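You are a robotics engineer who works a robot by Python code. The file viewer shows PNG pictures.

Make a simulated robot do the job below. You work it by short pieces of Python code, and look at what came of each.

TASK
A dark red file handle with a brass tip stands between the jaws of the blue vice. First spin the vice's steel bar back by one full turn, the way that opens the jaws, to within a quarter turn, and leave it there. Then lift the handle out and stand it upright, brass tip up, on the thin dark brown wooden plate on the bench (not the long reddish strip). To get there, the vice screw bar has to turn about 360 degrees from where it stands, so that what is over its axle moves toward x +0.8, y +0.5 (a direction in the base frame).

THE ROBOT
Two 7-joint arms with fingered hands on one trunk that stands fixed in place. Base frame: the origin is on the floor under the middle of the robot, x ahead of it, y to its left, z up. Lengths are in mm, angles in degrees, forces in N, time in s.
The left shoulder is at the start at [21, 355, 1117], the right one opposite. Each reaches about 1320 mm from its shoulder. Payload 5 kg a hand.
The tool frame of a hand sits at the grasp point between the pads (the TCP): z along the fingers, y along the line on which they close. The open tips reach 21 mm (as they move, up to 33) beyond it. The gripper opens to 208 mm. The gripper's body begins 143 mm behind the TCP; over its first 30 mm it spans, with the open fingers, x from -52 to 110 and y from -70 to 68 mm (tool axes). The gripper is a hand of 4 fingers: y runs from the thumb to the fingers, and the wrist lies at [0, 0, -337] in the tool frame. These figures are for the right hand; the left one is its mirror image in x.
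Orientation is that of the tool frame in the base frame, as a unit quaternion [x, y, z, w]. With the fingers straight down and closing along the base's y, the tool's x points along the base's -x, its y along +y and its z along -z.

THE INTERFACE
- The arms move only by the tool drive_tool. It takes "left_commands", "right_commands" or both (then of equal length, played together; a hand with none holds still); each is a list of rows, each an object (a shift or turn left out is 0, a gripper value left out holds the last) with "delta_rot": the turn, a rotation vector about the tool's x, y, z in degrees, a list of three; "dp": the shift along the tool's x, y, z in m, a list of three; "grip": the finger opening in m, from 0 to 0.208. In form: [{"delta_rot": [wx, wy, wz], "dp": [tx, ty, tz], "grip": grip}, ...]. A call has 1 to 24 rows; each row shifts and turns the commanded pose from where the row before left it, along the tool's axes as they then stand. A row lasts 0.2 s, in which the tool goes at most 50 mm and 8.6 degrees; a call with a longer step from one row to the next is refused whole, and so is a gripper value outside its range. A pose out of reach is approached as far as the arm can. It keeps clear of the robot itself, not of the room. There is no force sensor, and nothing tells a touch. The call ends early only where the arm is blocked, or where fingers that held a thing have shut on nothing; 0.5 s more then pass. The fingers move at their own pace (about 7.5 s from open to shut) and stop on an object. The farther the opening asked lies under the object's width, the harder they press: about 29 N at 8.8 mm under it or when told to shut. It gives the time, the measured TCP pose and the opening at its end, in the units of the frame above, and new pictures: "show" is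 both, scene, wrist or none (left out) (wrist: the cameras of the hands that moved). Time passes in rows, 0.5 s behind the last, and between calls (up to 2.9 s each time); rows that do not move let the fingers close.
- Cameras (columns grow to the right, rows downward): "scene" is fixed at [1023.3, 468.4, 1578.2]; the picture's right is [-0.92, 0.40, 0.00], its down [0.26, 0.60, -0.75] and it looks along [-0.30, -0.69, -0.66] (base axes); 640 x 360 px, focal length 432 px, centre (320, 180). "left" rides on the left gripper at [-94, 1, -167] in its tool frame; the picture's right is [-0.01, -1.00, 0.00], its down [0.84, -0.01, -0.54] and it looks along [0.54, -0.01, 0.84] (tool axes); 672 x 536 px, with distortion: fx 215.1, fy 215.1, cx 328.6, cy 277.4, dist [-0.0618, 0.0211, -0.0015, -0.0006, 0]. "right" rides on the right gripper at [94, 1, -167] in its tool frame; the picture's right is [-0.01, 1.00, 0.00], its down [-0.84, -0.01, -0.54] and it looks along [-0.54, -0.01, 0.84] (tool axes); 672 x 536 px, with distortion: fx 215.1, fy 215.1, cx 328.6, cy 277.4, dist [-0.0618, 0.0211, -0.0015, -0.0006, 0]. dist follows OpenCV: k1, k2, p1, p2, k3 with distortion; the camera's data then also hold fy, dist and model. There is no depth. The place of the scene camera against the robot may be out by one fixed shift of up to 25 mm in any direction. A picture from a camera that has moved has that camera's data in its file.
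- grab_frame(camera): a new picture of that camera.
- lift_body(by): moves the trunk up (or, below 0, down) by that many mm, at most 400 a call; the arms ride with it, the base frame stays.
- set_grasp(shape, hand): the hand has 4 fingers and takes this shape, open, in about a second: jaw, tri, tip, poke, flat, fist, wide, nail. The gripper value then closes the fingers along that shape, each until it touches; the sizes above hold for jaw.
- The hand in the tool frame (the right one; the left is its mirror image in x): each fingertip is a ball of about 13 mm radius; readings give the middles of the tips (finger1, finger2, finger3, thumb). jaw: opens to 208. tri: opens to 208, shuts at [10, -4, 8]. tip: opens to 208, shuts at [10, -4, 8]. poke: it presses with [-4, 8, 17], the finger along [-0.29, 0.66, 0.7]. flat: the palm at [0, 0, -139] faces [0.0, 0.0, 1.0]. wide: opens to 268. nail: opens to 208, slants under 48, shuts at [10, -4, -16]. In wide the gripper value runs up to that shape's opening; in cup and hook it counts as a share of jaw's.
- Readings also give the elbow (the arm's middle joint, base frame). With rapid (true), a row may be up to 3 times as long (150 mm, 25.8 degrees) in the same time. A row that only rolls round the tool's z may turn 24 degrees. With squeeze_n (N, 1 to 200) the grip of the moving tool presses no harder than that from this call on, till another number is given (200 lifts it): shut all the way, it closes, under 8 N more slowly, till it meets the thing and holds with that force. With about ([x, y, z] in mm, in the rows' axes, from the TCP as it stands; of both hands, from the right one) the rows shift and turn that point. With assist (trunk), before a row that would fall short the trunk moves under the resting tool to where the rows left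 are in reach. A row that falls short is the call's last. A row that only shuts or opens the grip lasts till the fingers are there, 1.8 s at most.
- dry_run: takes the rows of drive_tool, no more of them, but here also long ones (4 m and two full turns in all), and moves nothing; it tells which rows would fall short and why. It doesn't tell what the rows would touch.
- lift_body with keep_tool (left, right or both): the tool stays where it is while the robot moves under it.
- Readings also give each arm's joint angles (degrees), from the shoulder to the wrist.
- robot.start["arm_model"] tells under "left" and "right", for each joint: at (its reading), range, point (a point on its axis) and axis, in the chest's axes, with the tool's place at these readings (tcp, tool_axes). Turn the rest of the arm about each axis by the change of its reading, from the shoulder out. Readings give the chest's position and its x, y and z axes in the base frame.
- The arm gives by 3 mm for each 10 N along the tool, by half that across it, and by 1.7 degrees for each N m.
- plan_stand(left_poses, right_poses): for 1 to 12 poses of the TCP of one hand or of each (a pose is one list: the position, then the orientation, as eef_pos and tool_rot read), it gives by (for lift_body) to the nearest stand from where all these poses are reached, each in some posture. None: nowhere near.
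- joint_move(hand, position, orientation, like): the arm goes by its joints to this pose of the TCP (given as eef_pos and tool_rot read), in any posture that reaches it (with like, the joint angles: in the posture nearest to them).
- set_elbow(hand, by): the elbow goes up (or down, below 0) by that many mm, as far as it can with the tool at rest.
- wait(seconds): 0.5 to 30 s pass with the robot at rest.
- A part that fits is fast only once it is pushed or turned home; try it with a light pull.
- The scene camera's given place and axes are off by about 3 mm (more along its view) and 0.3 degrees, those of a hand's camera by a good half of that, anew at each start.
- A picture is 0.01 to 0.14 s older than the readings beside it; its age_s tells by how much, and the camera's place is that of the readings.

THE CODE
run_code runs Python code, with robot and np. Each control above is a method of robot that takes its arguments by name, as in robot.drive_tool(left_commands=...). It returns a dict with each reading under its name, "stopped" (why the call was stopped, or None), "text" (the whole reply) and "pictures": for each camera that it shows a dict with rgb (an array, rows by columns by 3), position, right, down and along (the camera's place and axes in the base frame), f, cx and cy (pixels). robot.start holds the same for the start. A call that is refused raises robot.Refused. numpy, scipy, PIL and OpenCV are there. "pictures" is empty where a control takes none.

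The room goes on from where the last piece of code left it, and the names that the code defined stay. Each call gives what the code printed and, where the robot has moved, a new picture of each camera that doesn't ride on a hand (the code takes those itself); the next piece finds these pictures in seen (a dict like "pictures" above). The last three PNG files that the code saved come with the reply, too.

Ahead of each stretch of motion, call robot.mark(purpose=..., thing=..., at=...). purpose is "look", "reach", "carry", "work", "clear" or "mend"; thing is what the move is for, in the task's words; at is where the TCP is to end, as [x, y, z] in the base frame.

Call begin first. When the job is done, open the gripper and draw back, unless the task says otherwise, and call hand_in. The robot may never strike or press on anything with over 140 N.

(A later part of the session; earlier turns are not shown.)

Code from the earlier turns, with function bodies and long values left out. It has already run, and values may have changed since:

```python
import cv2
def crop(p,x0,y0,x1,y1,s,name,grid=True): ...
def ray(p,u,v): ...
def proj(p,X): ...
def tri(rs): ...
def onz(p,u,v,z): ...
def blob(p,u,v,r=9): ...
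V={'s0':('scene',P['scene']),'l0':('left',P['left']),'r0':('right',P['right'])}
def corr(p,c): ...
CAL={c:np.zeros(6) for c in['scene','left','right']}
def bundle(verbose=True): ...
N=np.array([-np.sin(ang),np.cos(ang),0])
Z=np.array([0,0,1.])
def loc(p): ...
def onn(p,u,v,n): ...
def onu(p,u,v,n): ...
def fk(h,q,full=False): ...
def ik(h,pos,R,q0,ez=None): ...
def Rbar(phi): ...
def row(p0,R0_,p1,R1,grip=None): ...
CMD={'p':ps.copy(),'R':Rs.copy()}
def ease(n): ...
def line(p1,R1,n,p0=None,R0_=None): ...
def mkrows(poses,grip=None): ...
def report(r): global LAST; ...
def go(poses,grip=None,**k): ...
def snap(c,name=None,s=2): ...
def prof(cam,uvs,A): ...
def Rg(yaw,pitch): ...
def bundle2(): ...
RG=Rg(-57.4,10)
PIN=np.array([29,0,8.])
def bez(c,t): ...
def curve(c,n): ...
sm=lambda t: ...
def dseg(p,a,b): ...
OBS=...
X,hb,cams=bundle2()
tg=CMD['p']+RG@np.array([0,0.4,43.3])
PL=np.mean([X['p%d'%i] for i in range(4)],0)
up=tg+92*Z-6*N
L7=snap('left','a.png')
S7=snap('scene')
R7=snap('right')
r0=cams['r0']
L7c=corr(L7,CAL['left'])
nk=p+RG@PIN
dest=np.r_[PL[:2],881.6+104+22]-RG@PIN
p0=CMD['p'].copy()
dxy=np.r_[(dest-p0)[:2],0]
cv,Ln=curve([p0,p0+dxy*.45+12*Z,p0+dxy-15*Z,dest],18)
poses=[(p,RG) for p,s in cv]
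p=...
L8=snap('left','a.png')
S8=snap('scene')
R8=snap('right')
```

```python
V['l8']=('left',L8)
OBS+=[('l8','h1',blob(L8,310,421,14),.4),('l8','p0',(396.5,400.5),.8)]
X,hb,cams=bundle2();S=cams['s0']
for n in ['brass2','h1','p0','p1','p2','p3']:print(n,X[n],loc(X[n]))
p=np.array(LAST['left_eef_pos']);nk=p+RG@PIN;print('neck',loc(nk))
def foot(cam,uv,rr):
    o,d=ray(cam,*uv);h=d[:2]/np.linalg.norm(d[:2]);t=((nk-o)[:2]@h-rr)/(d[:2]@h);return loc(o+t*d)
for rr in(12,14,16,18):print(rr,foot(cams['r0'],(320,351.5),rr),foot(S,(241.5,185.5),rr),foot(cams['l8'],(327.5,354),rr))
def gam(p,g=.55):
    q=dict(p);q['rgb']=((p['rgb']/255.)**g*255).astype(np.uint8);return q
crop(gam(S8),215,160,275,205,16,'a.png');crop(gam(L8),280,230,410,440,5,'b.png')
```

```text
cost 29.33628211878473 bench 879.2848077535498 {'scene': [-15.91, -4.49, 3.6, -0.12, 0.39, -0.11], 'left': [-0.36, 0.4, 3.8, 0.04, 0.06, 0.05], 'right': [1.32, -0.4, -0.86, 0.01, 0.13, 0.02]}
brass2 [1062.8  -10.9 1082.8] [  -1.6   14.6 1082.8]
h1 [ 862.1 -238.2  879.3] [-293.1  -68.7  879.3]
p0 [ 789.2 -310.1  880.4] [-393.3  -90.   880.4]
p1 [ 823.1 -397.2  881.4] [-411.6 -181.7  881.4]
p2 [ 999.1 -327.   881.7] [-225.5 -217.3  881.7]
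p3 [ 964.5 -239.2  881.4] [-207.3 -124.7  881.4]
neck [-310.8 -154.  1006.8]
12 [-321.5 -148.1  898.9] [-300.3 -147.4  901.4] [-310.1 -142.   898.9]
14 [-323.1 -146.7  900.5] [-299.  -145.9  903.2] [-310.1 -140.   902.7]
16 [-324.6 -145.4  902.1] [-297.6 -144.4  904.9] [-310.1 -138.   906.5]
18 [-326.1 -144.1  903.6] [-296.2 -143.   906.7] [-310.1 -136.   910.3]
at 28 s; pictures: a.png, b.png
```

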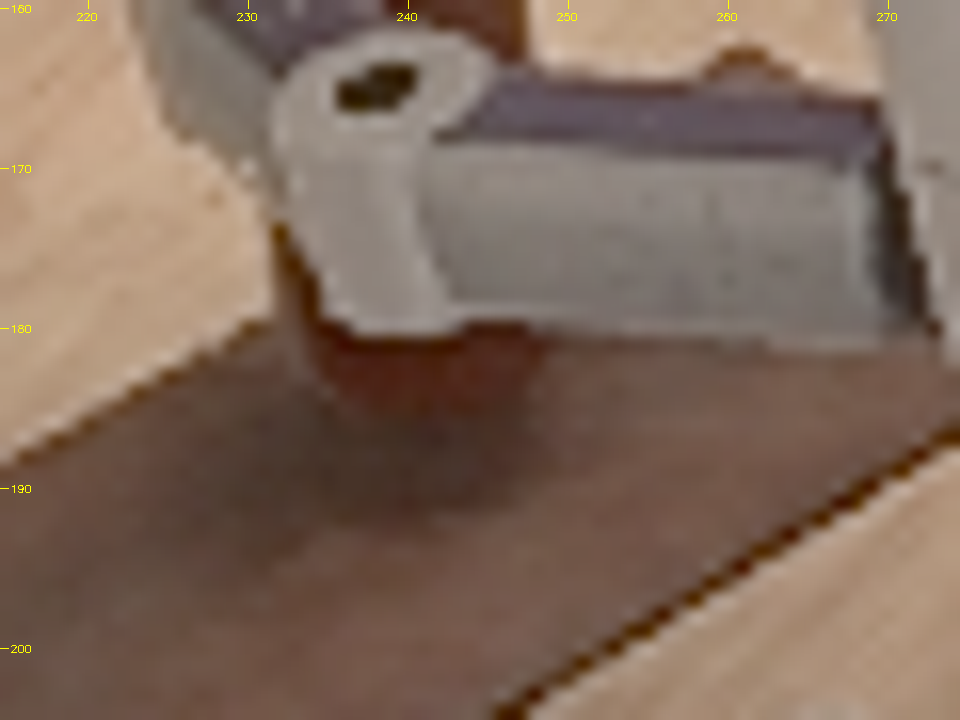

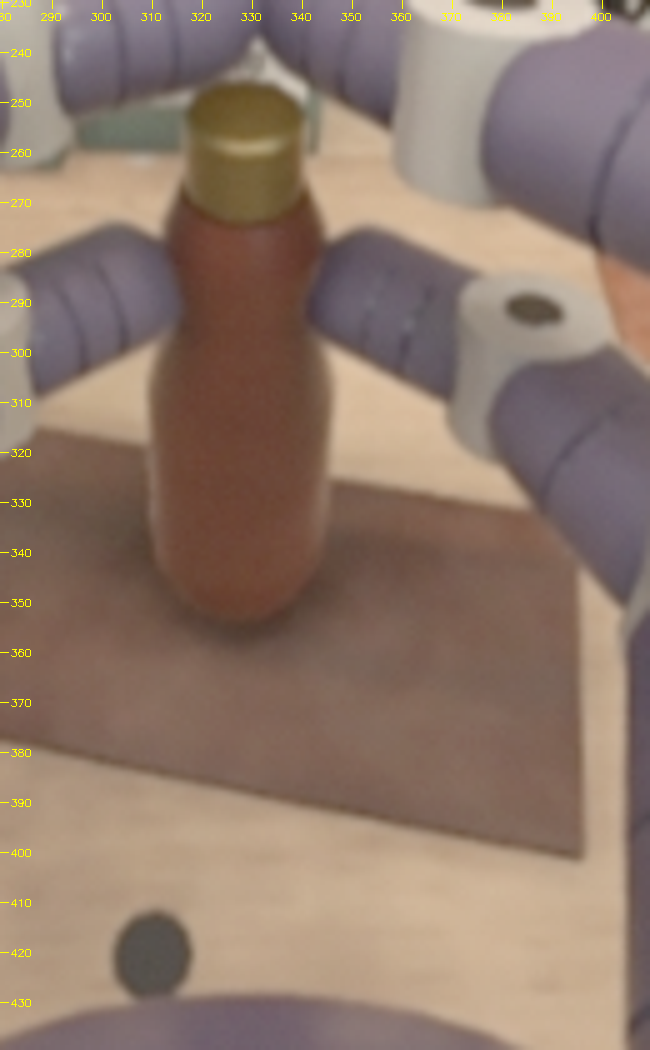

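```python
dn=CMD['p']-23.5*Z
robot.mark(purpose='carry',thing="the file handle",at=dn.round().tolist())
p0=CMD['p'].copy()
go([(p0-d*Z,RG) for d in(3,9,14,18,20.5,22,23.5)])
L9=snap('left');S9=snap('scene');R9=snap('right')
crop(gam(S9),215,160,275,205,16,'a.png');crop(gam(L9),280,230,410,440,5,'b.png');crop(gam(R9),285,320,365,410,11,'c.png')
def shift(a,b,box,init=(0,0)):
    x0,y0,x1,y1=box;g=lambda p:cv2.cvtColor(p['rgb'],cv2.COLOR_RGB2GRAY).astype(np.float32)
    W=np.array([[1,0,x0+init[0]],[0,1,y0+init[1]]],np.float32)
    c,W=cv2.findTransformECC(g(a)[y0:y1,x0:x1],g(b),W,cv2.MOTION_TRANSLATION,(3,100,1e-6),None,1);return np.round(W[:,2]-[x0,y0],2).tolist(),round(c,3)
print('brass in hand',shift(L8,L9,(312,248,345,280)),'7->8',shift(L7,L8,(312,248,345,280)))
print('finger',shift(L8,L9,(372,285,400,305)))
print('hand in scene',shift(S8,S9,(235,140,290,178),(1,7)),proj(S,dn-60*RG[:,2]+40*RG[:,1])-proj(S,p0-60*RG[:,2]+40*RG[:,1]))
```

```text
t 29.7 stopped None pos [ 892.  -317.5 1015.9] loc [-310.6 -151.6 1015.9] err(tool) [-1.8 -1.4 -0.3] [-0.2 -0.   0.2]
 w 17.8 [[-28.8, 21.6, 8.9], [28.8, 25.0, 10.6], [28.1, -24.8, 9.8], [-28.5, -22.1, 8.3]] q [86.0, 8.8, -88.8, 80.5, 30.9, -17.3, 145.8] elbow [528.3, 397.3, 1078.0] chest [1.3, -0.5, 1116.5]
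brass in hand ([-0.19, -2.78], 0.887) 7->8 ([0.21, -0.17], 0.883)
finger ([-0.33, -0.46], 0.964)
hand in scene ([1.08, 8.62], 0.834) [[1.3 9.1]]
at 30 s; pictures: scene, a.png, b.png, c.png
```

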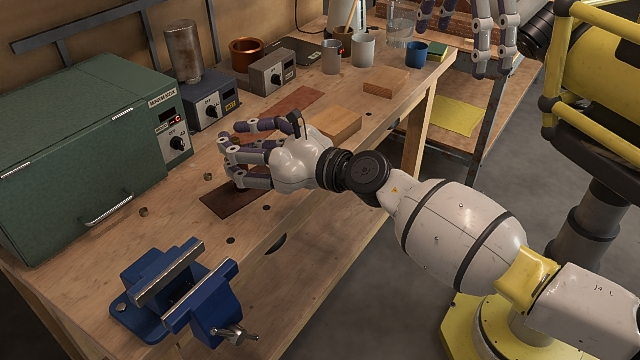

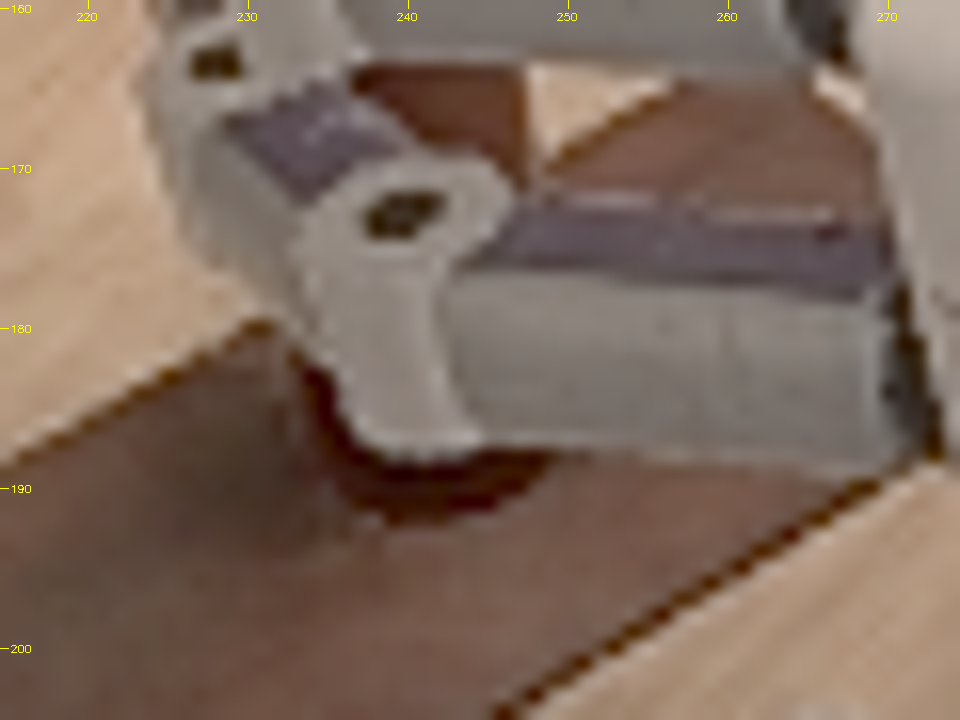

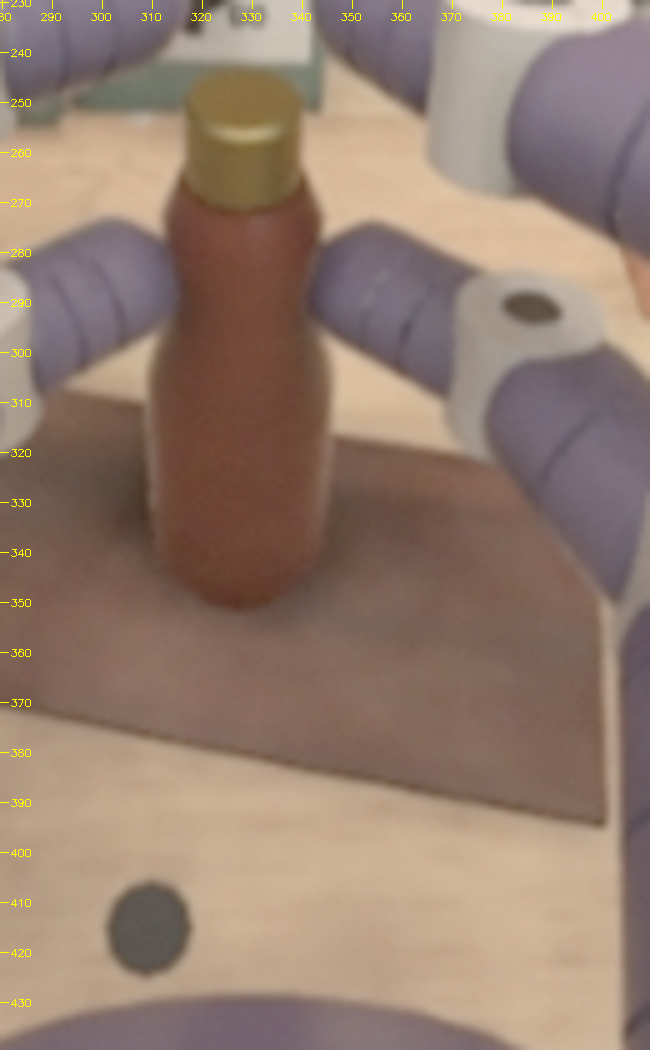

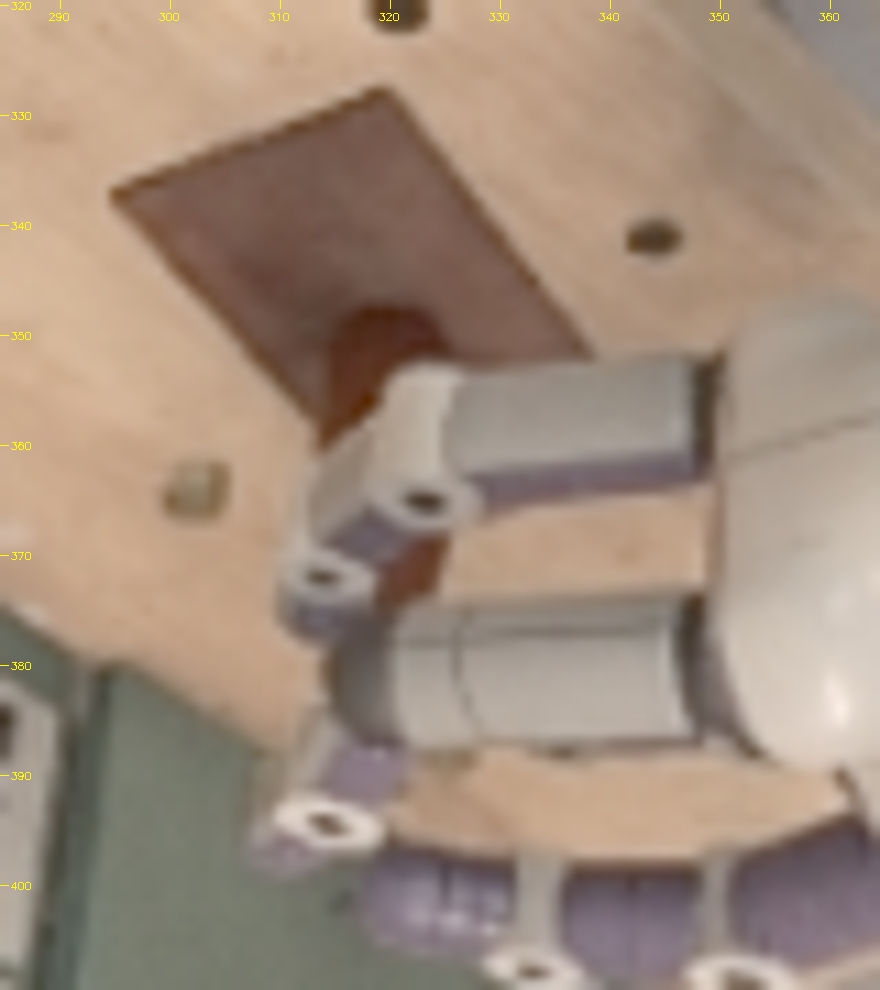

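```python
p0=CMD['p'].copy();out=p0+125*N+55*Z
robot.mark(purpose='clear',thing="the file handle",at=out.round().tolist())
cv,_=curve([p0,p0-RG[:,2]*65,out],9)
go([(p0,RG)]+[(p,RG) for p,s in cv],[55]+[90]*9)
L10=snap('left','a.png');S10=snap('scene');R10=snap('right');crop(S10,100,110,340,360,4,'b.png');crop(R10,285,320,445,420,7,'c.png')
```

```text
t 32.6 stopped None pos [ 825.4 -212.5 1068.1] loc [-310.2  -27.3 1068.1] err(tool) [ 0.8 -1.   0.8] [-0.1  0.1  0.1]
 w 89.9 [[-28.3, 59.0, 8.3], [28.8, 57.7, 8.9], [28.7, -58.0, 8.4], [-29.1, -57.7, 7.8]] q [88.5, 22.6, -86.5, 100.0, 32.5, -23.8, 147.5] elbow [507.1, 516.3, 1102.6] chest [1.8, -0.6, 1116.2]
at 33 s; pictures: scene, a.png, b.png, c.png
```

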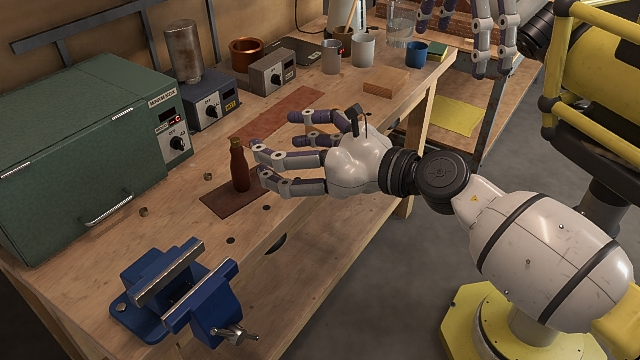

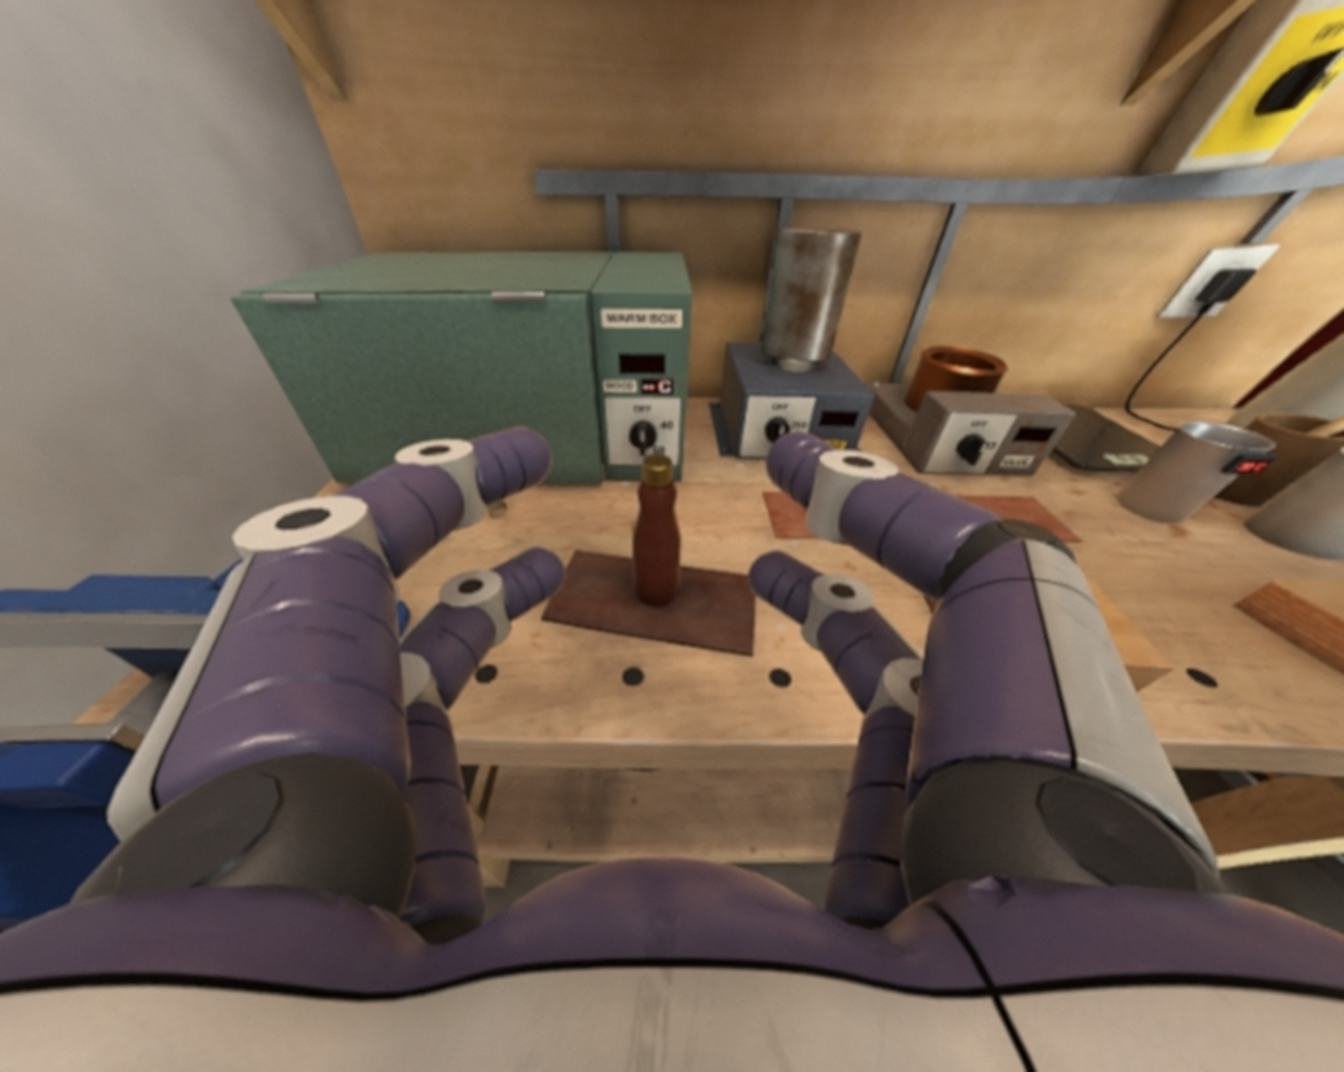

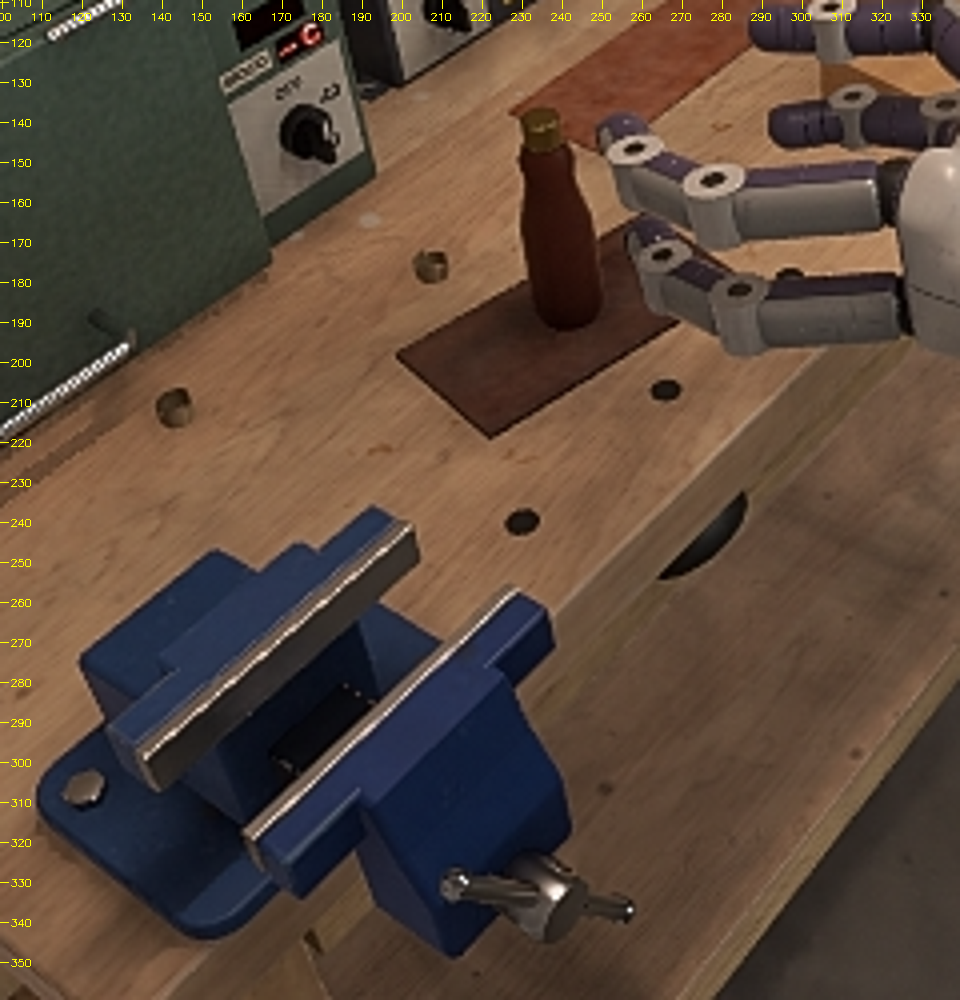

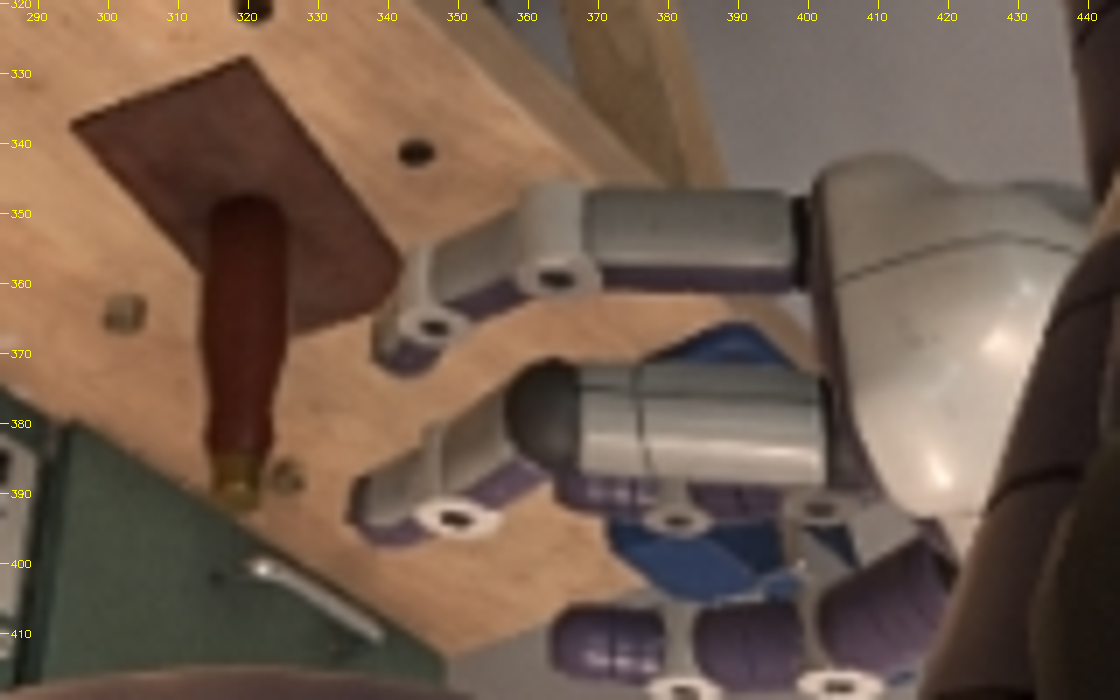

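Request:
hand_in()

```text
Handed in.
```

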